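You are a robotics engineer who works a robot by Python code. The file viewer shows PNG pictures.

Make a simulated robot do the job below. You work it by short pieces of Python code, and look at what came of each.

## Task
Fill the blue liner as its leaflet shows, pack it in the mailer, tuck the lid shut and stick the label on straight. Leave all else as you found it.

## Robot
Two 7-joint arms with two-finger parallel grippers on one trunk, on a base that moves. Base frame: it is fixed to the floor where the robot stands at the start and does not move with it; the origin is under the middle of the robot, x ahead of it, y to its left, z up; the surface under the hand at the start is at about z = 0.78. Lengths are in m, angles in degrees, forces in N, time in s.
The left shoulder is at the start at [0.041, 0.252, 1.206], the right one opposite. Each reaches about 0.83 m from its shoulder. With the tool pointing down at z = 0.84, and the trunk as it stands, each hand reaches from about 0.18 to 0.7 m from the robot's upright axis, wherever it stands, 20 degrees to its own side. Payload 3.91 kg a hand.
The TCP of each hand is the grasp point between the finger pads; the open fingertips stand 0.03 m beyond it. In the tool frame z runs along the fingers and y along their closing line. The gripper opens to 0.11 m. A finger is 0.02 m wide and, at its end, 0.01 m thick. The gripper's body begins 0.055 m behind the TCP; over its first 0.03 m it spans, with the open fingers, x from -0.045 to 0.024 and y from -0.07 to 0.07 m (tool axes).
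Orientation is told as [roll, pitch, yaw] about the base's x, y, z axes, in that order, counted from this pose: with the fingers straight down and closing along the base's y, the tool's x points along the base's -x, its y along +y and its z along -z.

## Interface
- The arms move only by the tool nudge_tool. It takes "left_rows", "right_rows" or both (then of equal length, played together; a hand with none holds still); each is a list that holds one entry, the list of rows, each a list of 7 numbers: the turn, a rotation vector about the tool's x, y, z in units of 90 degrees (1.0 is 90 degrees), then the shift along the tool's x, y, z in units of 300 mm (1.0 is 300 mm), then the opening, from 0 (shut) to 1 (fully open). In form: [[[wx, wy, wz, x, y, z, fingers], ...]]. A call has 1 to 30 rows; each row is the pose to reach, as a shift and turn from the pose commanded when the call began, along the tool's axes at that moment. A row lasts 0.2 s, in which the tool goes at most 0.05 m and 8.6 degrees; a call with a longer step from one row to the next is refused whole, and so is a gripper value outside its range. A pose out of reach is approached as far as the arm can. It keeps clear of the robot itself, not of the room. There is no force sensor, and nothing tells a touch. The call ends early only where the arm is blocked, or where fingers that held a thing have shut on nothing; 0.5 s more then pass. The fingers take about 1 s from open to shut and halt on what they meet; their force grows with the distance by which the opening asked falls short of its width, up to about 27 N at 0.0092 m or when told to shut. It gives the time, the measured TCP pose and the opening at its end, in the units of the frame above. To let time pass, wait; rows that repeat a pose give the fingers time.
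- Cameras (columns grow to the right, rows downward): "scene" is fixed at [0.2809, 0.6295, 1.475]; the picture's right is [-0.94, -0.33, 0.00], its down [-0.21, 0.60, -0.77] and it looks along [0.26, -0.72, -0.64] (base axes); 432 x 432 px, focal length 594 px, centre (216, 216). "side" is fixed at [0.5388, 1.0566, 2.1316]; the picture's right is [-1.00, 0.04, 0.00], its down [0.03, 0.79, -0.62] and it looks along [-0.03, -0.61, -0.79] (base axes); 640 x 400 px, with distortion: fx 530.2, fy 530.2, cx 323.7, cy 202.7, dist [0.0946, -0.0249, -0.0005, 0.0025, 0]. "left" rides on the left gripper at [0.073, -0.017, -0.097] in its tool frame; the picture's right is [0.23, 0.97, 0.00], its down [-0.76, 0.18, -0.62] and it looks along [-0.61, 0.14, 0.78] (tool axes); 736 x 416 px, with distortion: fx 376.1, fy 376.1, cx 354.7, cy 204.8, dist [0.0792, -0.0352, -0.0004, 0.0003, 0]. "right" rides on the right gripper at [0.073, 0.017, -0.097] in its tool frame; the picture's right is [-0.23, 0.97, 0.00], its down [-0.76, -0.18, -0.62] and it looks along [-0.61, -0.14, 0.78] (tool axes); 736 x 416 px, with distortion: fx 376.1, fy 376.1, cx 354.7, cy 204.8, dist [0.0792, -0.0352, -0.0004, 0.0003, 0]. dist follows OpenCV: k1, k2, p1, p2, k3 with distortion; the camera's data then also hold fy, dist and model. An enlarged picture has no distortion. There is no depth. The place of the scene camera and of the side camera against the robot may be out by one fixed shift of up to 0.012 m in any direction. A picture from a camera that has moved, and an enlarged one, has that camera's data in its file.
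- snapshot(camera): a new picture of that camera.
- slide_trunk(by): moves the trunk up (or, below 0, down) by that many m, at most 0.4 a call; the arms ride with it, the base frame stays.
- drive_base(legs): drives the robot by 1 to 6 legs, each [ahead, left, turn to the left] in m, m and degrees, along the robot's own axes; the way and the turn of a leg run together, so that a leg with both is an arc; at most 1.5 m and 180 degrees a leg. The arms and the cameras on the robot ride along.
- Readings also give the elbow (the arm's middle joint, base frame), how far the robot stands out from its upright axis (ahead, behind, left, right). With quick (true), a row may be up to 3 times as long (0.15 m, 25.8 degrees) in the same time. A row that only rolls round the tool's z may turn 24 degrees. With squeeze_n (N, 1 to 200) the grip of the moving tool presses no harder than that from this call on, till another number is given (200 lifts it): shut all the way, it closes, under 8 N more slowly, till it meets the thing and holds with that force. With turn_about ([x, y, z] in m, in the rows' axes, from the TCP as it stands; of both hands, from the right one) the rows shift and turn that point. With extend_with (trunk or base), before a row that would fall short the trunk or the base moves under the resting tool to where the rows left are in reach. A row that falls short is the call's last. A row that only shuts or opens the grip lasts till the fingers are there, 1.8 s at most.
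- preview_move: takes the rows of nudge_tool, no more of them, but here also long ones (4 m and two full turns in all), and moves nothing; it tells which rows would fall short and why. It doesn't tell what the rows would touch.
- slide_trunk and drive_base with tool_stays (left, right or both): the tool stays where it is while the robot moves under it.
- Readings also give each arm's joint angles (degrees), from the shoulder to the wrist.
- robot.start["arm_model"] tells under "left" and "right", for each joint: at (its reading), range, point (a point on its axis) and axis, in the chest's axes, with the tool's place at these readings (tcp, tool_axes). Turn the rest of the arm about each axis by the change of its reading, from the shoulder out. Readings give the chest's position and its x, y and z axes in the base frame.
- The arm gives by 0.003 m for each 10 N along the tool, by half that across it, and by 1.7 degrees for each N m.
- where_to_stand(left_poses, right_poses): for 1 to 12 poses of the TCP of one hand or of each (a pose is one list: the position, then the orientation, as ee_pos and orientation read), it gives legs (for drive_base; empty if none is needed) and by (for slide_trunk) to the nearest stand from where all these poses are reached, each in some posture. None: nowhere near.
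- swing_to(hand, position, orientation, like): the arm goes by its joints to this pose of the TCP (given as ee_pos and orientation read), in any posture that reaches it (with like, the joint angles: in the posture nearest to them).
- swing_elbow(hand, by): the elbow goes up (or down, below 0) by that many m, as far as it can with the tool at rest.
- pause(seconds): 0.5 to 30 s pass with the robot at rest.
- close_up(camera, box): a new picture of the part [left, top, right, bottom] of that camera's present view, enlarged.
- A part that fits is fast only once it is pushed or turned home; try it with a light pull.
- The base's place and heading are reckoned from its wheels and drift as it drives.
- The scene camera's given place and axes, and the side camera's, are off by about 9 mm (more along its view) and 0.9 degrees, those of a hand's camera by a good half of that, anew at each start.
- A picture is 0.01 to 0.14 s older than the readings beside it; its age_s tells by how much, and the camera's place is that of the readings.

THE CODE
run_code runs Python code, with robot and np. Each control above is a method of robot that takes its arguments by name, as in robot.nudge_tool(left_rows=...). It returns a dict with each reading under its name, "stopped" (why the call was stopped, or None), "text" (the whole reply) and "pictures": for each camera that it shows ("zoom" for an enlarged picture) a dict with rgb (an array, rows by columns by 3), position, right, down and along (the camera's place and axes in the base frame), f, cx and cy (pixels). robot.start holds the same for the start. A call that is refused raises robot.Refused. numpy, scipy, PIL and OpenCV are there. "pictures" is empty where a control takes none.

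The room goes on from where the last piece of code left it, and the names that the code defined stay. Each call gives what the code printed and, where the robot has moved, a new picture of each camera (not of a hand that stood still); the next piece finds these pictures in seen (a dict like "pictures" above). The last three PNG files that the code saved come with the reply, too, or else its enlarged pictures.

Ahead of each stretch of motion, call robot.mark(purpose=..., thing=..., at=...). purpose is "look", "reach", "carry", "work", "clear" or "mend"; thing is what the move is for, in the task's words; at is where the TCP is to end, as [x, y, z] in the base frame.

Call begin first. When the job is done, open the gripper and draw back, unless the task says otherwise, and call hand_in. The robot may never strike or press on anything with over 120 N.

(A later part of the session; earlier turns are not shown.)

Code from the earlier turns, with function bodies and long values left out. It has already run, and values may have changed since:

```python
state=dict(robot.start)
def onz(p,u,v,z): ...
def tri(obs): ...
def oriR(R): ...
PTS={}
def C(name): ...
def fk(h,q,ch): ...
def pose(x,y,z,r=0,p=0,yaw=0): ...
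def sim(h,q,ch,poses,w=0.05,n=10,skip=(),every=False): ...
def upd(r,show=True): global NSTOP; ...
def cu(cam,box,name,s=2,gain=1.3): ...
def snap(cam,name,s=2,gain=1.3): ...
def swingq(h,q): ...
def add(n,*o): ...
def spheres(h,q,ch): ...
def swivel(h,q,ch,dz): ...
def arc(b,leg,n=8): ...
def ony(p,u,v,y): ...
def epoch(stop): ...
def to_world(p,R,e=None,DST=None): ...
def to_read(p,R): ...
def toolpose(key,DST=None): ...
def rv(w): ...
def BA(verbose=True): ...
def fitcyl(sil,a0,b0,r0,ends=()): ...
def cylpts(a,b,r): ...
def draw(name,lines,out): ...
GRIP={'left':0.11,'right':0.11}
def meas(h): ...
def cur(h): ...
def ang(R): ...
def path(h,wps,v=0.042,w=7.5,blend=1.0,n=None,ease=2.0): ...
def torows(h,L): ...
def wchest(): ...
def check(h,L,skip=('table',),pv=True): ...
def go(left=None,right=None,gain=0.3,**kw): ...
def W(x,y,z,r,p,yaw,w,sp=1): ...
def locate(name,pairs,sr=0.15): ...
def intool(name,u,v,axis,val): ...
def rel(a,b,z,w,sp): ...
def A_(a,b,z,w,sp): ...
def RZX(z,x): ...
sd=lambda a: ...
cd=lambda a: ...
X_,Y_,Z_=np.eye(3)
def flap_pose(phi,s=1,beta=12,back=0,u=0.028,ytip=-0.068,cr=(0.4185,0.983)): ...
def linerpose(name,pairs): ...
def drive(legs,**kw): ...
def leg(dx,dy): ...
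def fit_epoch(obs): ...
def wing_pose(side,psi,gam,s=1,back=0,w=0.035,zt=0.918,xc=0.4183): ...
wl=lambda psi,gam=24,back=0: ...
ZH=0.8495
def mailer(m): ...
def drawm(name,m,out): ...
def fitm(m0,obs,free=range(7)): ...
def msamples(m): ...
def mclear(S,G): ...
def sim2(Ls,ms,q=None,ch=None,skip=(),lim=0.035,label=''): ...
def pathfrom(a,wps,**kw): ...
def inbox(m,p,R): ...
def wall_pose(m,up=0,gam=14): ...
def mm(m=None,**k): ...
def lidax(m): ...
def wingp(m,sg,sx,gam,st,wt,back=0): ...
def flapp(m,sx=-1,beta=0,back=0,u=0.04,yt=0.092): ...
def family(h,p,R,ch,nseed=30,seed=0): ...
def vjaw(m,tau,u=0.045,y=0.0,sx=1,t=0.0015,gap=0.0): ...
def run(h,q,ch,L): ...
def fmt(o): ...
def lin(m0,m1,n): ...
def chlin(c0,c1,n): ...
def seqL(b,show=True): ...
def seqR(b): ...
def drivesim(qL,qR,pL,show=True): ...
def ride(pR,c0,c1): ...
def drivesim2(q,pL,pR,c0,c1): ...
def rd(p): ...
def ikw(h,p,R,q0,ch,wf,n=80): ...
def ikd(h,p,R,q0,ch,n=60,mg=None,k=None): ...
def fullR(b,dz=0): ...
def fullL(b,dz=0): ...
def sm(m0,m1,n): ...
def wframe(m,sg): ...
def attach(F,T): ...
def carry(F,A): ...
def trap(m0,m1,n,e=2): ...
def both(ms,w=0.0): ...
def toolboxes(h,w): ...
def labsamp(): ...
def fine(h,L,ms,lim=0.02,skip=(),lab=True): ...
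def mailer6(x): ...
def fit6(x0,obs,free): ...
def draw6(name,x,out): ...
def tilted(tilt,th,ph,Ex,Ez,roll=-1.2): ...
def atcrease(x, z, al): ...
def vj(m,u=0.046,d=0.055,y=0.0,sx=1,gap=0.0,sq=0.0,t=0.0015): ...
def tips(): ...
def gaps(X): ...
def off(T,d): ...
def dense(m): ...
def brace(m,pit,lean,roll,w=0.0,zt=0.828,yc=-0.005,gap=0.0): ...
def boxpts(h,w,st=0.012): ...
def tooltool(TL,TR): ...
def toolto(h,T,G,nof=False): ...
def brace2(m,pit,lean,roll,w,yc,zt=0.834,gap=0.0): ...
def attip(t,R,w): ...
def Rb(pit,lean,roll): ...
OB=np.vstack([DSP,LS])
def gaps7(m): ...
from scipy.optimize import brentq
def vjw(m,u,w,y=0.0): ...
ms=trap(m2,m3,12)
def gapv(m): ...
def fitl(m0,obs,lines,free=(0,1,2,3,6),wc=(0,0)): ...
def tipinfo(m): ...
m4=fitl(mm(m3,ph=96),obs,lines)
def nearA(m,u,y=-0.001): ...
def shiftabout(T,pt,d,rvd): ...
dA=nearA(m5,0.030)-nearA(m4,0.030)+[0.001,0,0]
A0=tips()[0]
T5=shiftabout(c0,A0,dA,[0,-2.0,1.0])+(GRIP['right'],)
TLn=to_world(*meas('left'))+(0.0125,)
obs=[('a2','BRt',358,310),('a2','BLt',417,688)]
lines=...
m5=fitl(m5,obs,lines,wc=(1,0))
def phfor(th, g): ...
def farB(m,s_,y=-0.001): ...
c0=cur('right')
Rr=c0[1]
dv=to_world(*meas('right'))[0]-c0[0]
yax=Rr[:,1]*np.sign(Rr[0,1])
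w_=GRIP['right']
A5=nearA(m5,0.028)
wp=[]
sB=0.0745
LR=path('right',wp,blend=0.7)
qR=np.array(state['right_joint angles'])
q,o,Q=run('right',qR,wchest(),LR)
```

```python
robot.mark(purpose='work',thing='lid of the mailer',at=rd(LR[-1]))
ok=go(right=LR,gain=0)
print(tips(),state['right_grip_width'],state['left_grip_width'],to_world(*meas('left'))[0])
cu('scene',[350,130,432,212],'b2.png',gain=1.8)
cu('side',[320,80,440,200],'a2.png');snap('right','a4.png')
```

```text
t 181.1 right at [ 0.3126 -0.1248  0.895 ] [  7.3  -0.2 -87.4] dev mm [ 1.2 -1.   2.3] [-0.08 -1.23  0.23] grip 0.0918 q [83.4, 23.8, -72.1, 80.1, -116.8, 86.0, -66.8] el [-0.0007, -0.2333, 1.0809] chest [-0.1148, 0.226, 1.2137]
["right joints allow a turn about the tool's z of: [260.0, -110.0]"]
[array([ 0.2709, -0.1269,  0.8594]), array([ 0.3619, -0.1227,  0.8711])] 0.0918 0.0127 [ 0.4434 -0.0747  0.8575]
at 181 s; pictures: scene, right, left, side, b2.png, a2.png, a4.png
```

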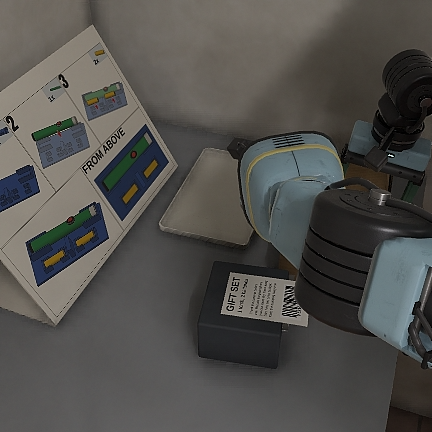

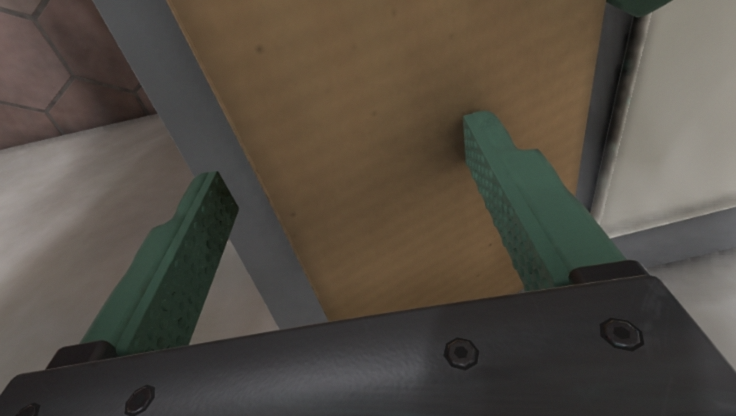

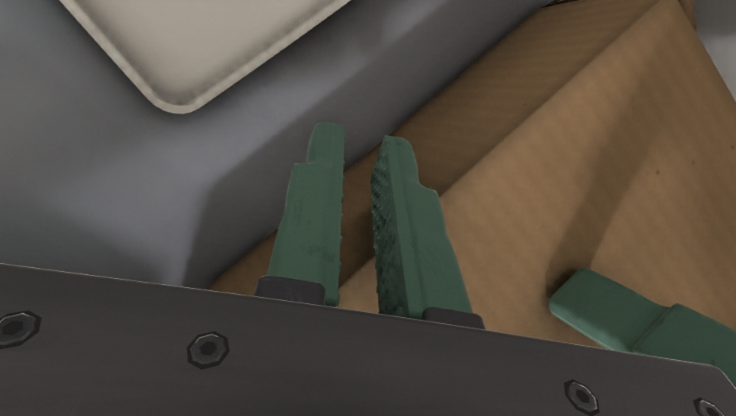

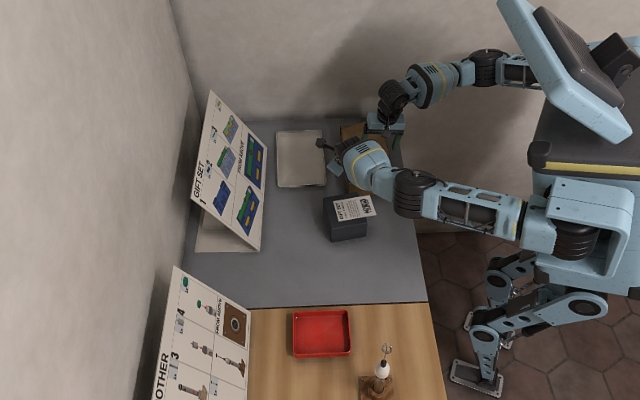

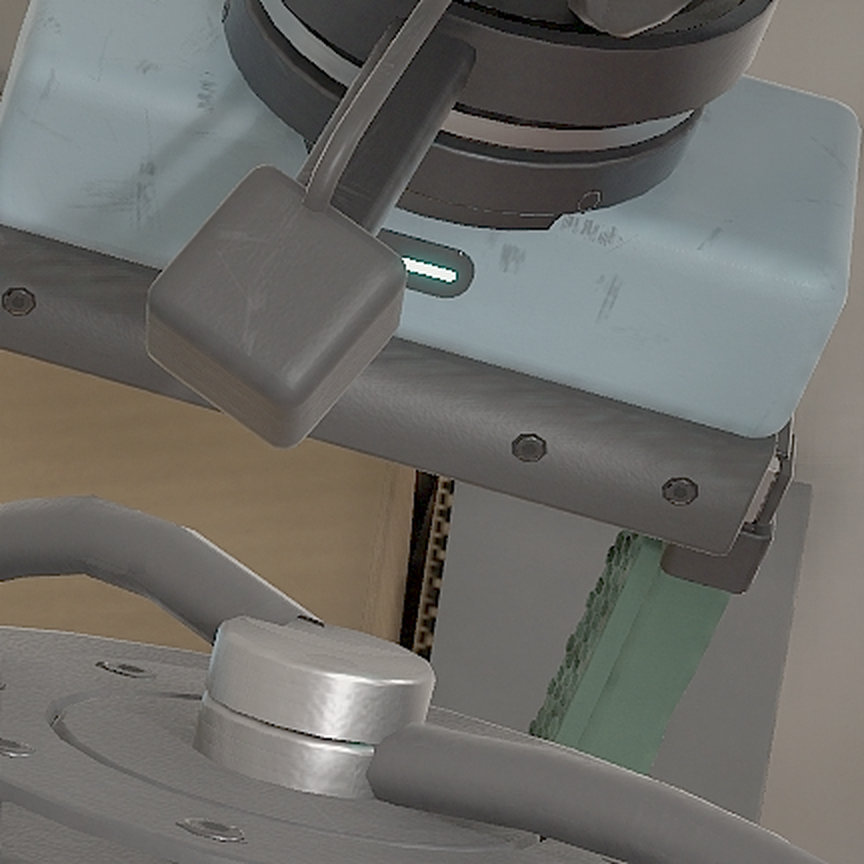

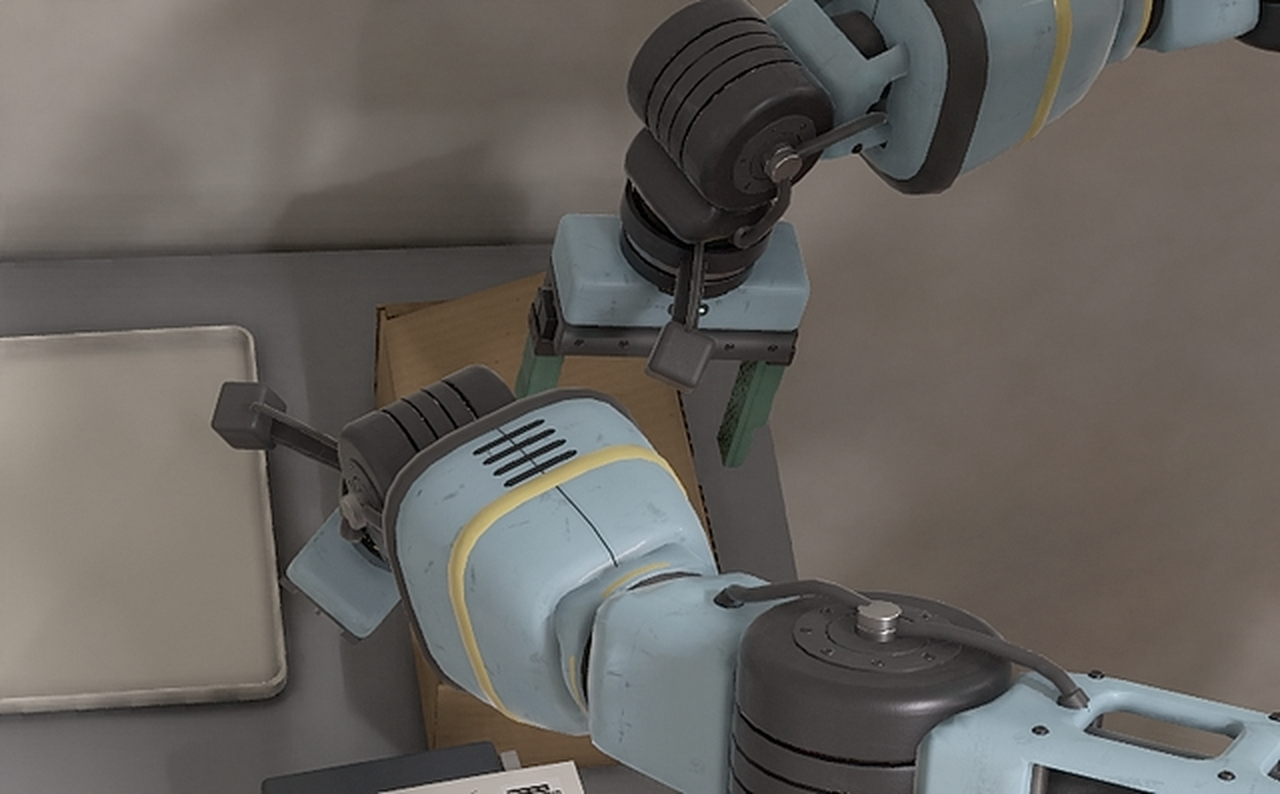

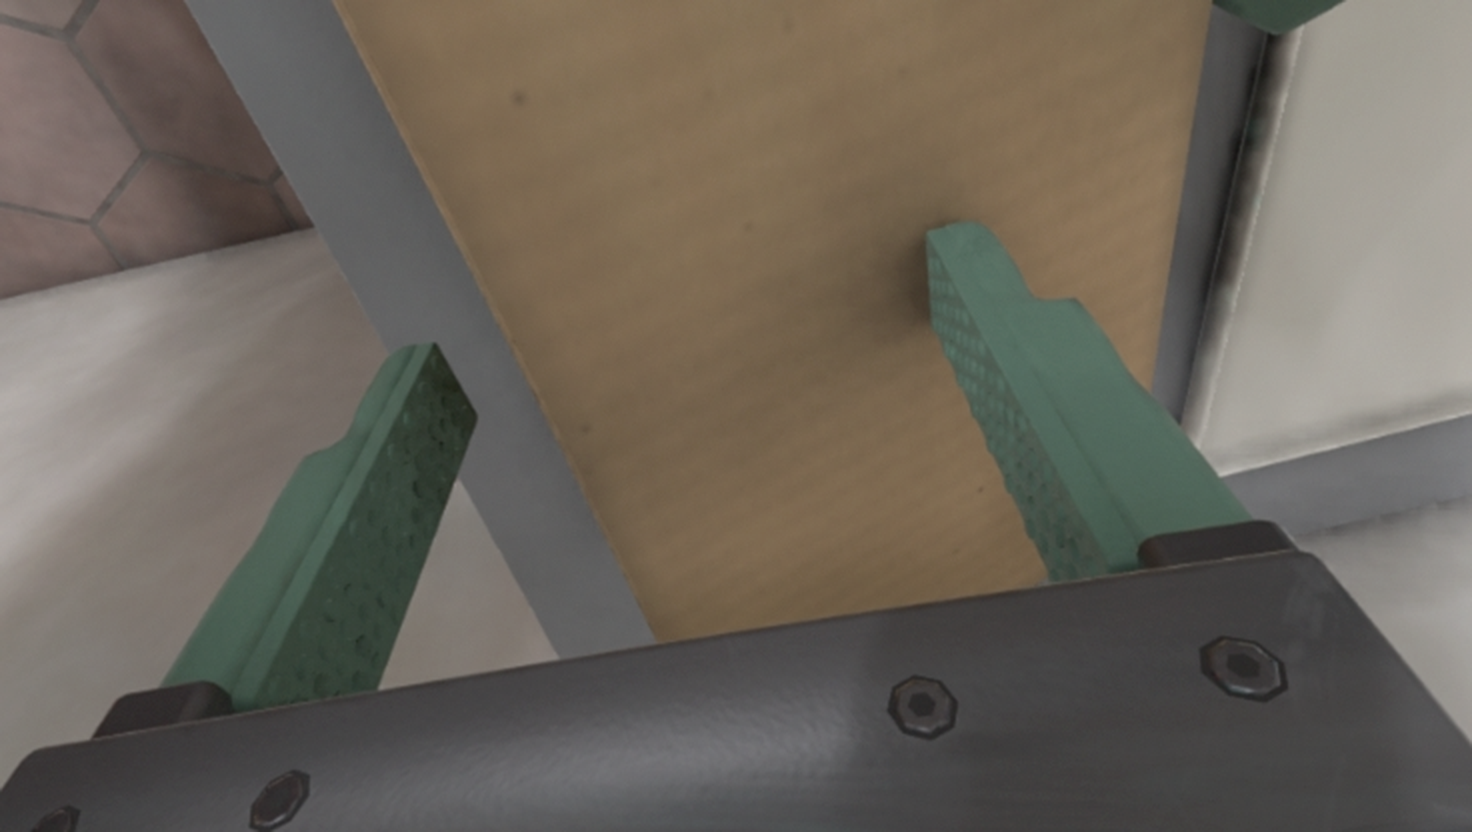

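```python
obs=[('a2','BRt',377,306),('a2','BLt',436,687)]
lines=[('a4','BLt','BRt',1207,20),('a4','BLt','BRt',1156,370),('b2','FLt','FRt',456,485),('b2','FLt','FRt',431,650),('b2','cL','cR',386,465),('b2','cL','cR',360,625),('a4','cL','cR',338,0),('a4','cL','cR',660,638)]
m6=fitl(mm(m5,th=17,ph=101),obs,lines,free=(0,1,2,3),wc=(0,1));gaps7(m6)
NR,NL,FR_,FL_=[np.r_[PTS[k][:2],0.8547] for k in('lab_NR','lab_NL','lab_FR','lab_FL')]
lyaw=9.6;lx=np.array([cd(lyaw),sd(lyaw),0]);Nm=(NR+NL)/2
def hpose(tip,yaw,pit=0,w=0.03,roll=0):
    z=np.array([cd(yaw)*cd(pit),sd(yaw)*cd(pit),-sd(pit)]);x=np.array([-sd(yaw),cd(yaw),0]);R=RZX(z,x)@rv([0,0,np.radians(roll)]);return (np.array(tip)-0.03*z,R,w)
qL=np.array(state['left_joint angles']);qR=np.array(state['right_joint angles'])
# option A: left takes the label
for rel in(-20,-30,-40):
    G=hpose(Nm+0.016*lx,lyaw+rel);Gp=(G[0]-0.045*G[1][:,2],G[1],0.03);c0=cur('left')
    U1=(c0[0]-0.035*c0[1][:,2]+[0.003,0,0],c0[1],0.0125,0.7);U2=attip((0.41,0.02,0.905),Rb(56,20,-42),0.02)
    U3=hpose([0.335,0.075,0.895],lyaw+rel-15,20,roll=10)
    L=path('left',[U1,U2,U3,Gp,G]);n1=len(L)
    Pl=hpose(farB(mm(m6,th=0),0.108,0)+[0,0,0.012],m6[2]+rel,6,0.0)
    L+=pathfrom(G,[off(G,[-0.02,0,0.04]),off(Pl,[0,0,0.04]),Pl])
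    q,o,Q=run('left',qL,wchest(),L);print('L',rel,n1,len(L),Q[n1-1].round(0),q.round(0),fmt(o),'dq',np.abs(np.diff(Q,axis=0)).max(0).round(0),fk('left',Q[n1-1],wchest())[2][3].round(2),fk('left',q,wchest())[2][3].round(2))
# option B: right takes the label
for rel in(0,12):
    G=hpose(Nm+0.018*lx,lyaw+rel);Gp=(G[0]-0.045*G[1][:,2],G[1],0.03);c0=cur('right')
    L=path('right',[(c0[0]+[0,0,0.02],c0[1],0.09),hpose([0.30,0.0,0.89],lyaw+rel,30),Gp,G]);n1=len(L)
    Pl=hpose(farB(mm(m6,th=0),0.108,0)+[0,0,0.012],m6[2]+rel,6,0.0)
    L+=pathfrom(G,[off(G,[-0.02,0,0.04]),off(Pl,[0,0,0.04]),Pl])
    q,o,Q=run('right',qR,wchest(),L);print('R',rel,n1,len(L),Q[n1-1].round(0),q.round(0),fmt(o),'dq',np.abs(np.diff(Q,axis=0)).max(0).round(0),fk('right',Q[n1-1],wchest())[2][3].round(2),fk('right',q,wchest())[2][3].round(2))
```

```text
res mm [ 2.2  0.1  1.  -0.6  1.2 -0.1  1.5  1.6 -0.5 -0.3  0.6 -0.6  0.  -0.5] 
mailer [  0.4217  -0.1184   2.5434  18.9087  89.      90.     101.    ]
flap edge: -1.4 mm inside of the wall, -16.8 mm above it
near along 0.0368 gap 0.0169
far along 0.0713 gap -0.0005
L -20 21 31 [  64.   18. -102.   92.  -41. -103.   20.] [ 62. -18. -91.  52. -40. -83.  14.] torso 0.013 table 0.004 disp 0.001 label -0.001 jl 5 dq [ 8.  6.  9. 13. 22. 10. 33.] [0.25 0.41 0.98] [0.14 0.23 0.99]
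L -30 20 30 [  65.   23. -104.   97.  -45.  -94.   21.] [ 66. -10. -97.  64. -36. -79.  15.] torso 0.026 table 0.004 disp 0.001 label -0.001 jl 13 dq [ 8.  6.  9. 13. 22.  9. 33.] [0.26 0.44 0.99] [0.19 0.26 0.99]
L -40 19 29 [  63.   30. -102.  101.  -52.  -81.   22.] [ 67.  -3. -97.  72. -38. -70.  14.] torso 0.038 table 0.004 disp 0.000 label -0.001 jl 14 dq [ 8.  7.  9. 13. 22.  9. 33.] [0.26 0.48 0.99] [0.21 0.29 0.99]
R 0 15 25 [  22.   -5.  -35.   85. -137.    1. -135.] [  20.   12.  -16.   99. -126.   16. -132.] e 0.030 wall 0.046 torso -0.067 table 0.004 disp -0.001 label -0.001 jl 2 dq [32. 43. 42.  8. 10. 15. 63.] [-0.15  0.01  0.88] [-0.21 -0.08  0.88]
R 12 16 26 [  36.    9.  -52.   83. -145.   -3. -105.] [  41.   40.  -53.   94. -125.   -5. -102.] wall 0.041 table 0.004 disp -0.001 label -0.001 jl 3 dq [18. 10. 17.  7.  8. 11. 23.] [-0.12 -0.09  0.9 ] [-0.19 -0.24  0.97]
at 181 s; pictures: none, as the robot has not moved
```

```python
REL=-35
G=hpose(Nm+0.0135*lx,lyaw+REL,1.5);Gp=(G[0]-0.04*G[1][:,2],G[1],0.03);c0=cur('left')
U1=(c0[0]-0.035*c0[1][:,2]+[0.004,0,0],Rb(58,8,-38),0.0125,0.7);U2=attip((0.42,0.025,0.905),Rb(56,18,-40),0.0125,0.9)
U3=hpose([0.335,0.085,0.897],lyaw+REL-15,20,0.03,roll=10)
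LL=path('left',[U1,U2,U3,off(Gp,[-0.004,0,0.012])+(0.8,),Gp+(0.5,)])
c0r=cur('right');Rr=c0r[1];Bm=tips()[1];sB=np.hypot(Bm[0]-m6[0],Bm[2]-ZH);print(sB)
wp=[(c0r[0]+farB(mm(m6,th=th),sB)-farB(m6,sB)+[0,0,dz],Rr,0.092) for th,dz in((10,0),(0,-0.003))]
LR=path('right',wp,n=9);print(LR[-1][0]+0.03*Rr[:,2]+yax*0.046)
ms=trap(m6,mm(m6,th=0,ph=90),9)
sim2({'left':LL,'right':LR},ms)
q,o,Q=run('left',qL,wchest(),LL);print('dq',np.abs(np.diff(Q,axis=0)).max(0).round(0),fmt(o))
for i,T in enumerate(LL):print(i,(T[0]+0.03*T[1][:,2]).round(3),'%.3f %s'%toolto('left',T,OB),'%.3f %s'%tooltool(T,LR[min(i,8)]),'%.3f %s'%toolto('left',T,dense(ms[min(i,8)])))
print(robot.preview_move(left_rows=[torows('left',LL)])['text'])
```

```text
Traceback (most recent call last):
  File "code159", line 3, in <module>
    U1=(c0[0]-0.035*c0[1][:,2]+[0.004,0,0],Rb(58,8,-38),0.0125,0.7);U2=attip((0.42,0.025,0.905),Rb(56,18,-40),0.0125,0.9)
                                                                       ~~~~~^^^^^^^^^^^^^^^^^^^^^^^^^^^^^^^^^^^^^^^^^^^^^
TypeError: attip() takes 3 positional arguments but 4 were given
at 181 s; pictures: none, as the robot has not moved
```

```python
U1=(c0[0]-0.035*c0[1][:,2]+[0.004,0,0],Rb(58,8,-38),0.0125,0.7);U2=attip((0.42,0.025,0.905),Rb(56,18,-40),0.0125)+(0.9,)
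U3=hpose([0.335,0.085,0.897],lyaw+REL-15,20,0.03,roll=10)
LL=path('left',[U1,U2,U3,off(Gp,[-0.004,0,0.012])+(0.8,),Gp+(0.5,)])
c0r=cur('right');Rr=c0r[1];Bm=tips()[1];sB=np.hypot(Bm[0]-m6[0],Bm[2]-ZH);print(sB)
wp=[(c0r[0]+farB(mm(m6,th=th),sB)-farB(m6,sB)+[0,0,dz],Rr,0.092) for th,dz in((10,0),(0,-0.003))]
LR=path('right',wp,n=9);print(LR[-1][0]+0.03*Rr[:,2]+yax*0.046)
ms=trap(m6,mm(m6,th=0,ph=90),9)
sim2({'left':LL,'right':LR},ms)
q,o,Q=run('left',qL,wchest(),LL);print('dq',np.abs(np.diff(Q,axis=0)).max(0).round(0),fmt(o))
for i,T in enumerate(LL):print(i,(T[0]+0.03*T[1][:,2]).round(3),'%.3f %s'%toolto('left',T,OB),'%.3f %s'%tooltool(T,LR[min(i,8)]),'%.3f %s'%toolto('left',T,dense(ms[min(i,8)])))
print(robot.preview_move(left_rows=[torows('left',LL)])['text'])
```

```text
0.06359173285987214
[ 0.3563 -0.122   0.8442]
 left 20 [  60.   28. -103.  106.  -51.  -92.   17.] el [0.249 0.472 0.974] e0.000 disp 0.028@10 table 0.008@19 label 0.016@15 lid 0.009@0 walls 0.008@0 arms 0.031
 right 9 [  81.   23.  -73.   78. -118.   84.  -67.] el [-0.002 -0.231  1.071] e0.000 lid -0.005@8 flap 0.017@3 walls 0.012@4 arms 0.031
dq [ 8.  6.  8. 14. 20.  7. 30.] torso 0.048 table 0.008 disp 0.028 label 0.016 jl 14
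0 [ 0.448 -0.086  0.839] 0.027 body 0.021 body 0.007 f+
1 [ 0.447 -0.073  0.856] 0.032 body 0.014 body 0.012 f+
2 [ 0.441 -0.046  0.873] 0.044 body 0.010 body 0.024 f+
3 [ 0.432 -0.014  0.888] 0.052 f-b 0.016 body 0.032 f-
4 [0.422 0.015 0.9  ] 0.039 f- 0.034 body 0.046 f-
5 [0.412 0.029 0.904] 0.037 f- 0.046 body 0.056 f-
6 [0.402 0.036 0.903] 0.035 f- 0.053 body 0.058 f-
7 [0.392 0.042 0.902] 0.033 f- 0.060 body 0.061 f-
8 [0.382 0.049 0.901] 0.029 f- 0.066 body 0.064 f-
9 [0.372 0.056 0.9  ] 0.026 f- 0.073 body 0.068 f-
10 [0.362 0.063 0.9  ] 0.024 f- 0.082 body 0.072 f-
11 [0.353 0.071 0.899] 0.024 f- 0.088 f+ 0.077 f-
12 [0.343 0.079 0.898] 0.024 f- 0.094 f+ 0.082 f-
13 [0.336 0.086 0.895] 0.023 f- 0.102 f+ 0.086 f-
14 [0.333 0.093 0.889] 0.019 f- 0.111 f+ 0.089 f-
15 [0.331 0.099 0.883] 0.017 f- 0.121 f+ 0.092 f-
16 [0.329 0.106 0.877] 0.017 f- 0.131 f+ 0.097 f-
17 [0.328 0.113 0.869] 0.017 f- 0.141 f+ 0.101 f-
18 [0.329 0.115 0.86 ] 0.018 f- 0.148 body 0.103 f-
19 [0.33  0.116 0.856] 0.020 f- 0.148 body 0.104 f-
every row is in reach
at 181 s; pictures: scene, side
```

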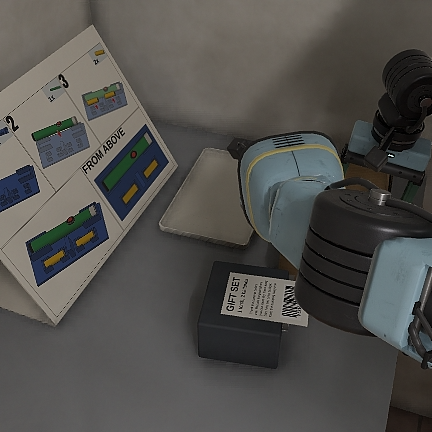

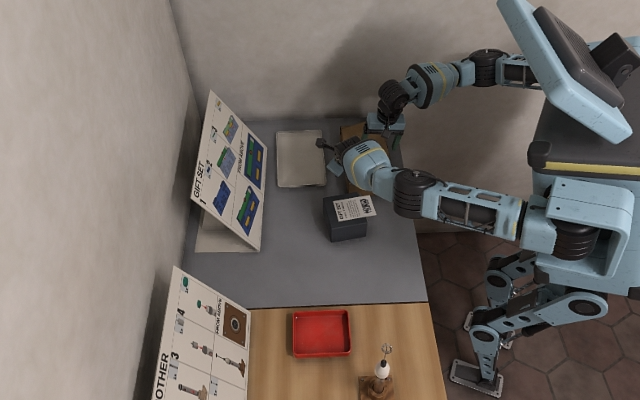

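```python
U1=(c0[0]-0.035*c0[1][:,2]+[0.010,0,0],Rb(58,7,-38),0.0125,0.7);U2=attip((0.425,0.03,0.907),Rb(56,18,-40),0.0125)+(0.9,)
U3=hpose([0.333,0.085,0.899],lyaw+REL-15,20,0.03,roll=10)
LL=path('left',[U1,U2,U3,off(Gp,[-0.005,0,0.012])+(0.8,),Gp+(0.5,)])
tt=min(tooltool(T,LR[min(i,8)])[0] for i,T in enumerate(LL));ob=min(toolto('left',T,OB)[0] for T in LL)
q,o,Q=run('left',qL,wchest(),LL);print(tt,ob,'dq',np.abs(np.diff(Q,axis=0)).max(0).round(0),fmt(o))
if tt>0.013 and ob>0.015:
    robot.mark(purpose='work',thing='lid of the mailer',at=rd(LR[-1]))
    ok=go(left=LL,right=LR,gain=0)
    print(tips())
    cu('scene',[250,125,432,307],'a1.png');cu('side',[320,105,430,225],'a2.png');snap('left','a3.png')
```

```text
0.016937222739823076 0.017950467680738245 dq [ 8.  7.  9. 14. 22.  8. 29.] torso 0.048 table 0.008 disp 0.029 label 0.017 jl 14
t 185.5 left at [0.3019 0.1287 0.857 ] [  88.4   -0.1 -115.6] dev mm [-1.2  0.1  0.5] [-0.04  0.17 -0.21] grip 0.028 q [55.3, 29.0, -96.6, 105.9, -54.3, -87.6, 14.3] el [0.2366, 0.4845, 0.9607] chest [-0.1163, 0.2272, 1.2144]
t 185.5 right at [ 0.3089 -0.1237  0.8741] [  7.5  -0.1 -87.6] dev mm [1.5 0.4 5. ] [ 0.05 -1.4   0.03] grip 0.0914 q [81.5, 23.9, -73.0, 79.5, -118.1, 83.7, -66.8] el [-0.0028, -0.2333, 1.0695] chest [-0.1163, 0.2272, 1.2144]
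["left joints allow a turn about the tool's z of: [220.0, -170.0]", "right joints allow a turn about the tool's z of: [260.0, -110.0]"]
[array([ 0.2676, -0.1255,  0.8384]), array([ 0.3581, -0.1216,  0.8504])]
at 186 s; pictures: scene, right, left, side, a1.png, a2.png, a3.png
```

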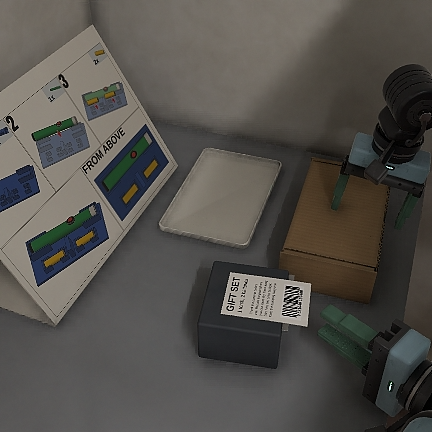

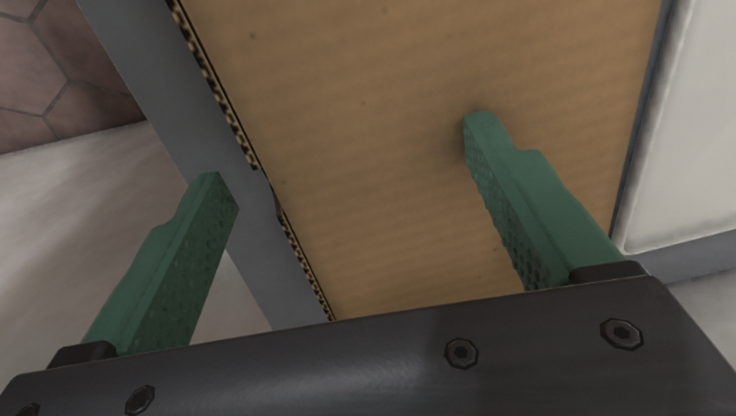

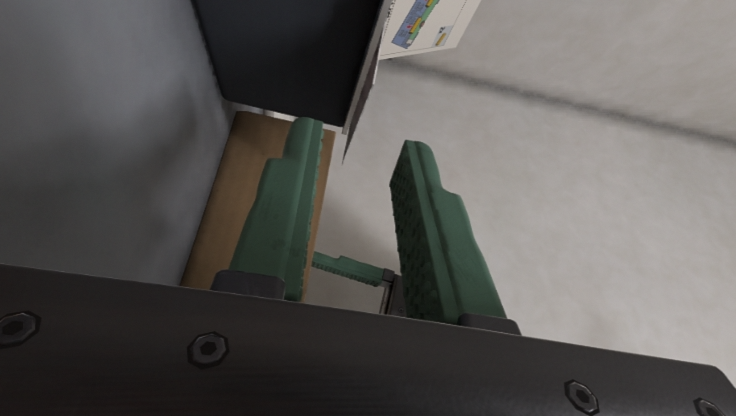

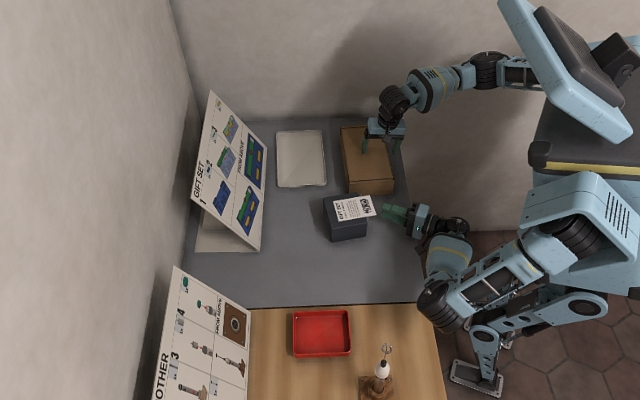

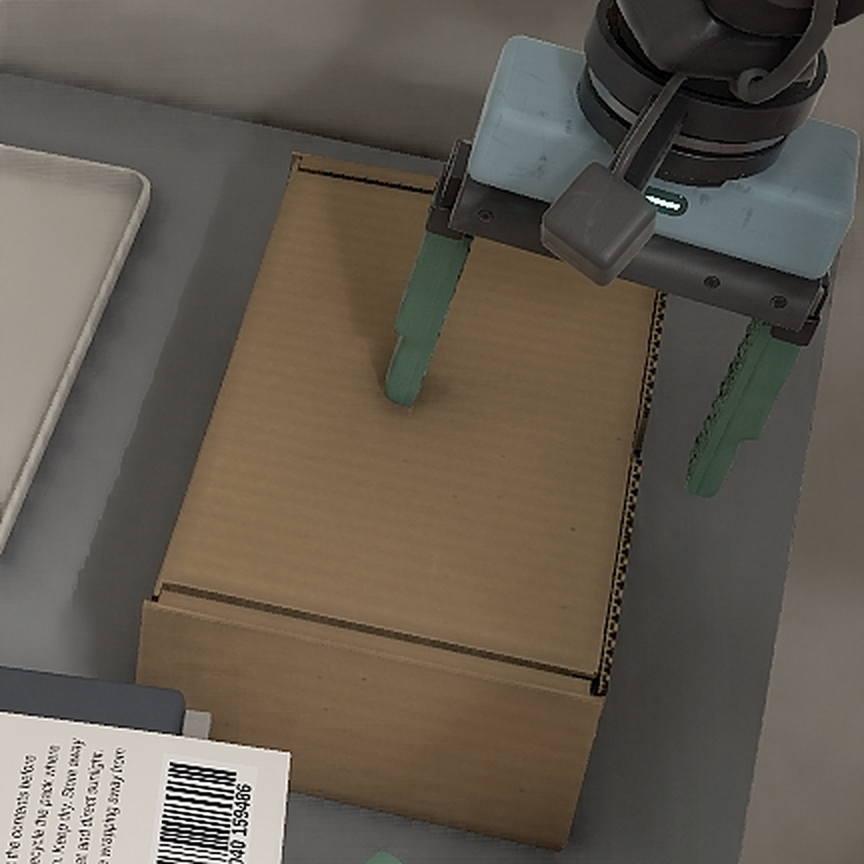

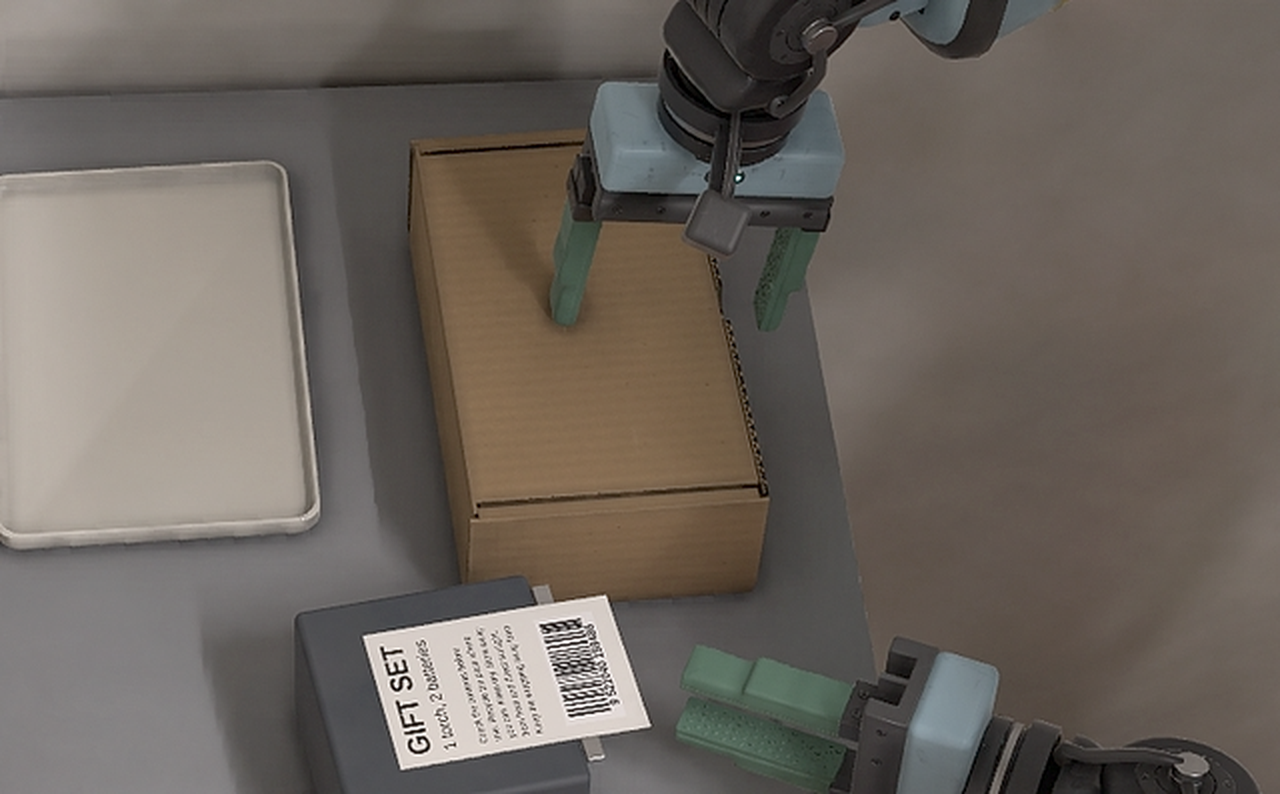

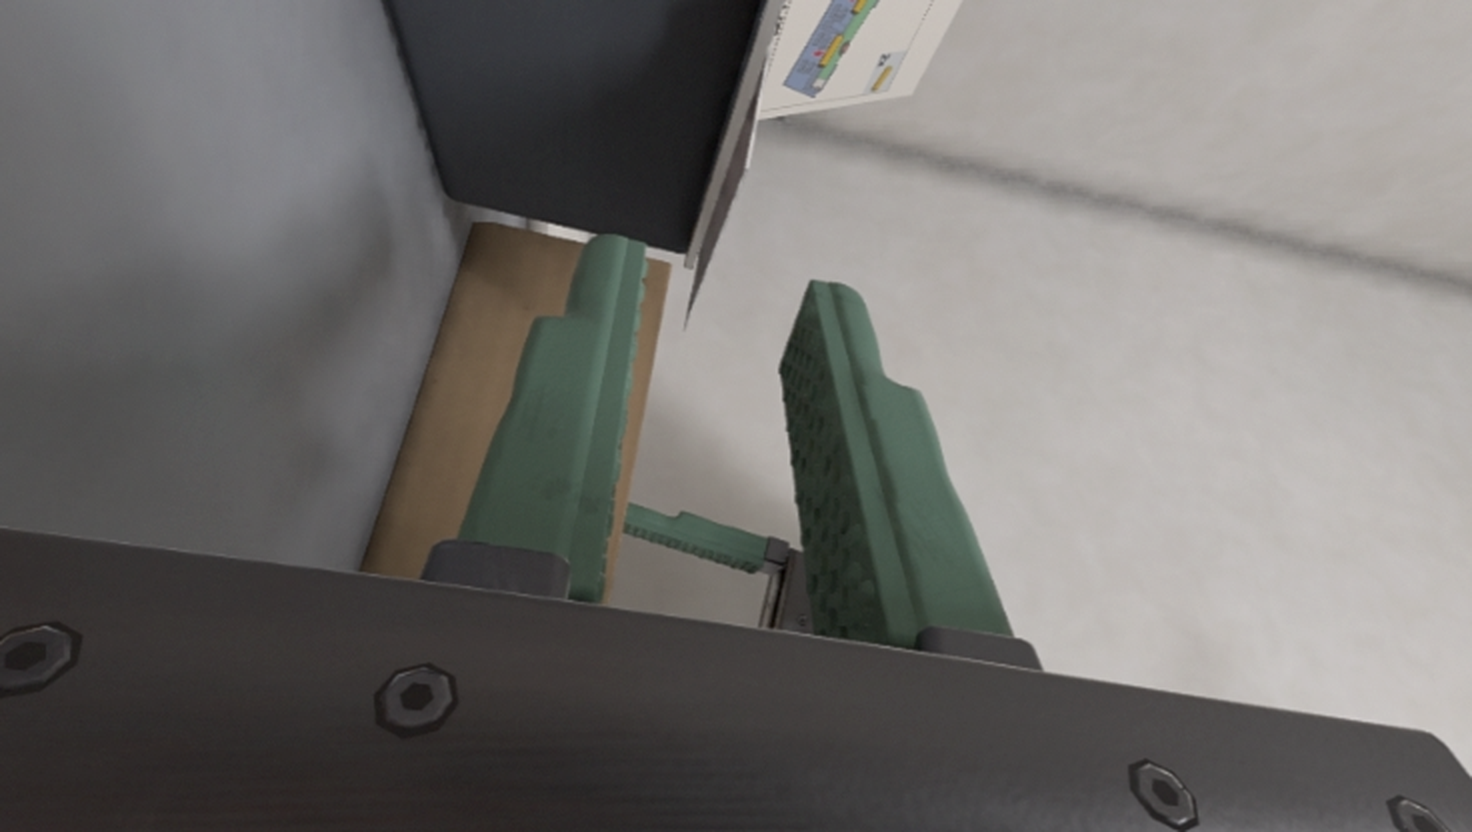

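```python
cu('scene',[275,220,385,330],'b1.png',gain=1.5);cu('left',[260,100,400,310],'b2.png',gain=1.5);cu('scene',[215,240,365,390],'b3.png')
```

```text
at 186 s; pictures: b1.png, b2.png, b3.png
```

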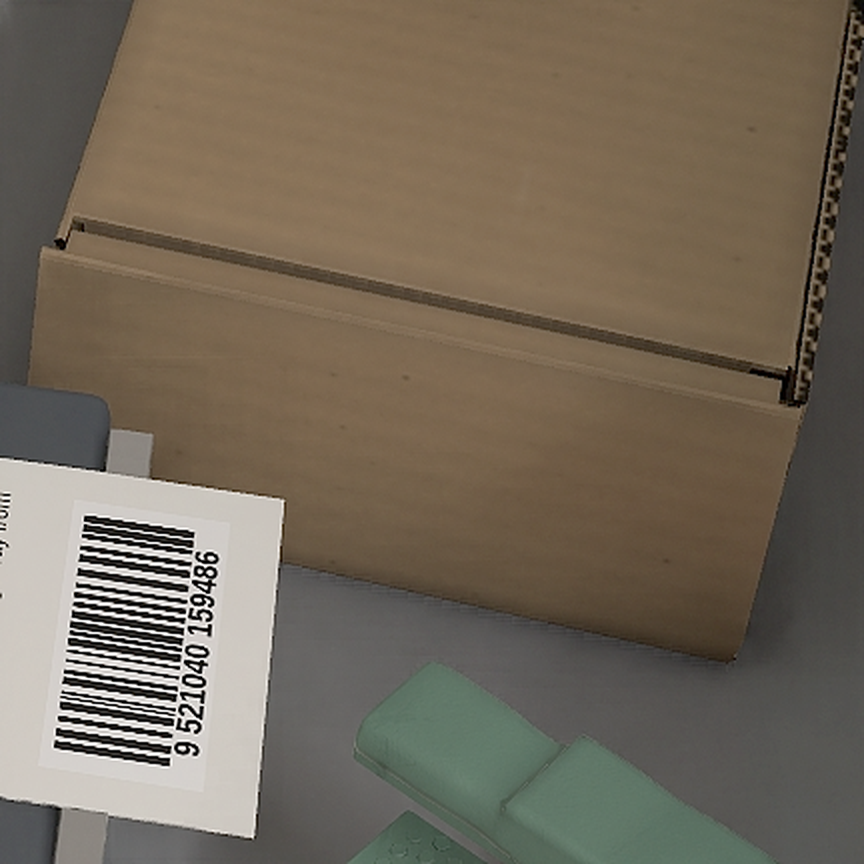

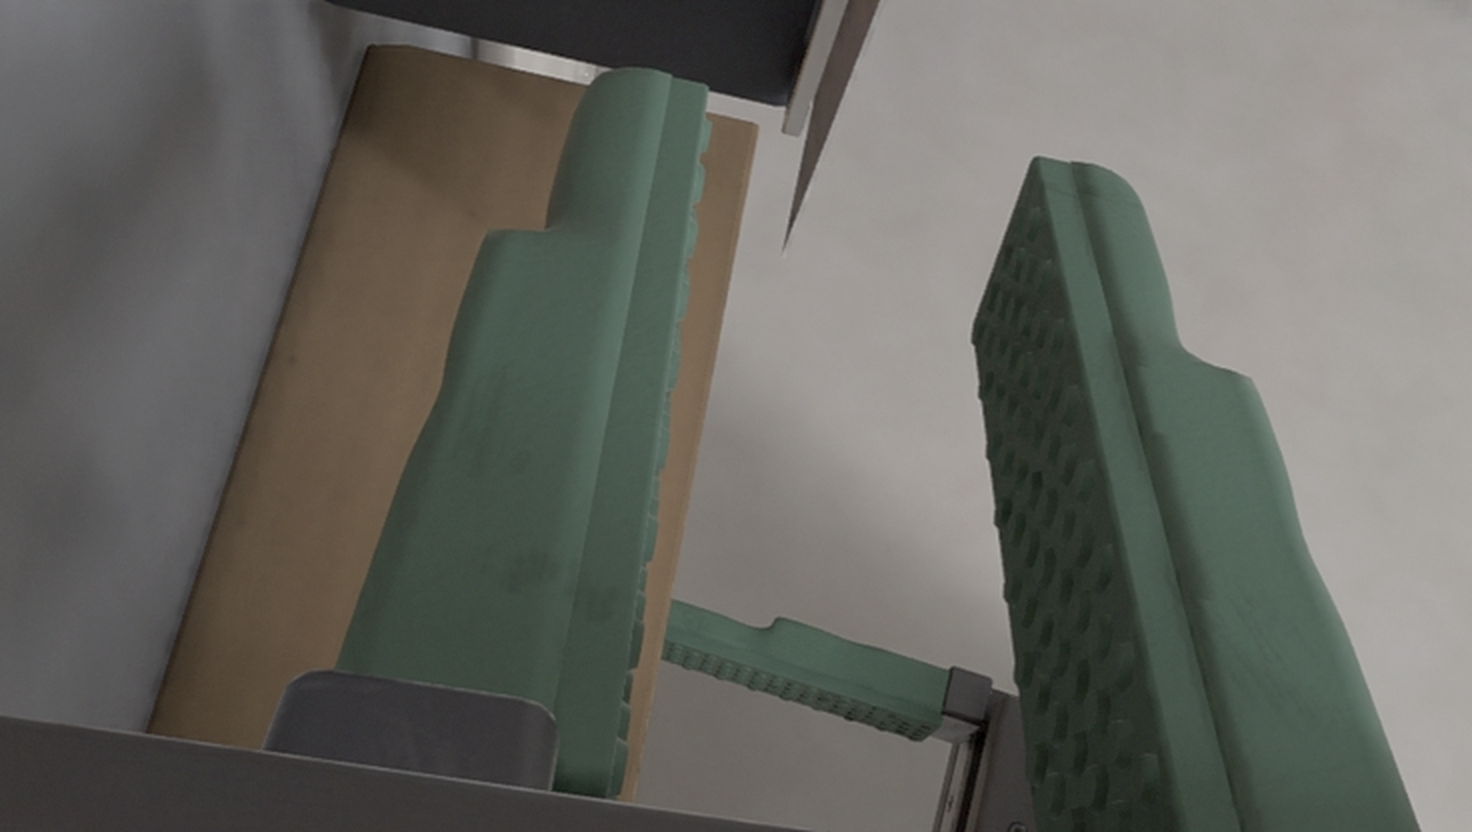

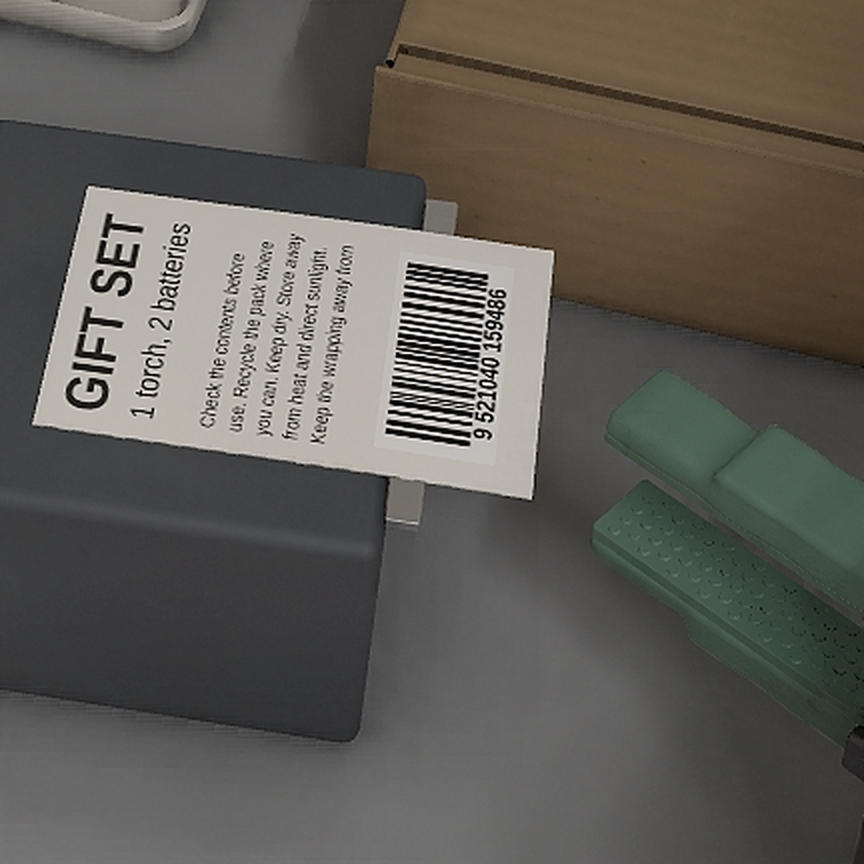

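```python
obs=[('a2','BRt',412,142),('a2','BLt',470,521),('a2','FLt',769,497),('a2','FLb',754,590),('b1','BLt',41,249),('b1','FLt',807,408),('b1','FLb',736,660),('a1','BRt',293,153)]
m7=fitl(mm(m6,th=0,ph=90),obs,[],free=(0,1,2))
def tr(*a): return tri(*[(C(n),u,v) for n,u,v in a])
try:
    print('NR',tr(('b3',554,251),('a2',607,596),('b2',782,252)))
    print('NL',tr(('b3',532,499),('a2',651,727),('a3',748,168)))
    print('bar R',tr(('b3',458,202),('a2',548,585),('b2',797,137)))
    print('tip low +x',tr(('b3',594,528),('b2',708,86),('a2',677,722)),'tip low -x',tr(('b3',643,480),('a2',692,697)))
except Exception as e: print(e)
p,R=to_world(*meas('left'));w=state['left_grip_width'];print([p+R@[s*0.01,-w/2,0.03] for s in(1,-1)])
for k,(u,v) in dict(NR=(554,251),NL=(532,499),FR=(88,186),FL=(33,424),barR=(458,202),barL=(418,522)).items():print(k,onz(C('b3'),u,v,0.8547 if k[0]!='b' else 0.854))
```

```text
res mm [-0.4 -0.3  0.6 -0.6 -0.3  0.4 -0.2 -0.1  0.7  0.1 -0.9  0.6  0.3  0.4 -0.1 -0.4  0.  -0. ] 
mailer [ 0.4226 -0.1186  2.9409  0.     89.     90.     90.    ]
flap edge: -0.2 mm inside of the wall, -61.1 mm above it
tri() takes 1 positional argument but 3 were given
[array([0.3329, 0.1249, 0.8421]), array([0.3242, 0.1069, 0.8422])]
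NR [0.3596 0.0591 0.8547]
NL [0.3468 0.134  0.8547]
FR [0.472  0.0776 0.8547]
FL [0.4592 0.1525 0.8547]
barR [0.3855 0.0508 0.854 ]
barL [0.3692 0.1485 0.854 ]
at 186 s; pictures: none, as the robot has not moved
```

```python
def tr(*a): return tri([(C(n),u,v) for n,u,v in a])
print('NR',tr(('b3',554,251),('a2',607,596),('b2',782,252)))
print('NL',tr(('b3',532,499),('a2',651,727),('a3',748,168)))
print('bar R',tr(('b3',458,202),('a2',548,585),('b2',797,137)))
print('tip low +x',tr(('b3',594,528),('b2',708,86),('a2',677,728)))
print(G[0]+0.03*G[1][:,2],[G[0]+G[1]@[s*0.01,0,0.03] for s in(1,-1)])
```

```text
NR (array([0.3593, 0.0594, 0.8546]), array([0.0004, 0.0004, 0.0001]))
NL (array([0.3464, 0.134 , 0.8547]), array([0.0004, 0.0006, 0.0009]))
bar R (array([0.3852, 0.0512, 0.8543]), array([0.0003, 0.0007, 0.0008]))
tip low +x (array([0.3327, 0.1253, 0.8405]), array([0.0004, 0.0007, 0.0002]))
[0.3663 0.0986 0.8547] [array([0.3706, 0.1076, 0.8547]), array([0.362 , 0.0896, 0.8547])]
at 186 s; pictures: none, as the robot has not moved
```

```python
def presspose(m,s_,y=0.0,dz=0.0,w=0.0,tilt=0.0):
    z=np.array([sd(tilt),0,-cd(tilt)]);tip=np.array([-s_,y,ZH+0.0015+dz]);return inbox(m,tip-0.03*z,RZX(z,Y_))+(w,)
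c0r=cur('right');HW=presspose(m7,0.028,0,0.075)
LR=path('right',[(c0r[0]+[0,0,0.012],c0r[1],0.092,0.2),(c0r[0]+[0.002,0,0.04],c0r[1],0.092,0.5),HW+(0.45,)],blend=0.8)
LL=path('left',[(G[0]+[0.0005,0,0],G[1],0.014)],n=7);LL+=[LL[-1][:2]+(0.007,),LL[-1][:2]+(0.0,)]
print(len(LR),len(LL));qR=np.array(state['right_joint angles']);q,o,Q=run('right',qR,wchest(),LR)
sim2({'left':LL,'right':LR},m7);fine('right',LR[2:],m7,0.03);print([round(T[2],3) for T in LR])
if o['wall']>0.02:
    robot.mark(purpose='reach',thing='label',at=rd(G))
    ok=go(left=LL,right=LR)
    cu('scene',[215,170,405,360],'b1.png',gain=1.5);cu('side',[320,105,430,225],'a2.png');snap('left','a3.png')
```

```text
10 9
 left 9 [ 58.  28. -95. 100. -51. -83.  16.] el [0.242 0.472 0.969] e0.000 disp 0.003@8 table 0.007@6 label -0.007@8 arms 0.157
 right 10 [  96.    3.  -72.   40. -111.   92.  -84.] el [ 0.087 -0.141  1.147] e0.000 lid -0.003@0 flap 0.019@1 walls 0.014@1 arms 0.157
  fine right lid 0.0183(f+@0) flap 0.0234(f-@0) walls 0.0199(f-@0)
[np.float64(0.092), np.float64(0.092), np.float64(0.092), np.float64(0.087), np.float64(0.071), np.float64(0.053), np.float64(0.035), np.float64(0.018), np.float64(0.004), np.float64(0.0)]
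t 187.9 left at [0.3389 0.111  0.8573] [  88.8    0.2 -115.4] dev mm [-0.8 -0.5  1.8] [ 0.   -0.38 -0.02] grip 0.0001 q [57.5, 27.7, -93.9, 100.4, -52.0, -82.7, 15.7] el [0.244, 0.4709, 0.9666] chest [-0.1159, 0.2271, 1.2143]
t 187.9 right at [ 0.395  -0.1189  0.956 ] [  0.    0.3 -87.1] dev mm [ 0.4  1.1 -0. ] [ 0.27 -0.01 -0.01] grip 0.0 q [96.3, 2.8, -72.0, 40.8, -110.8, 91.8, -83.5] el [0.0891, -0.1424, 1.1485] chest [-0.1159, 0.2271, 1.2143]
["left joints allow a turn about the tool's z of: [220.0, -170.0]", "right joints allow a turn about the tool's z of: [260.0, -90.0]"]
at 188 s; pictures: scene, right, left, side, b1.png, a2.png, a3.png
```

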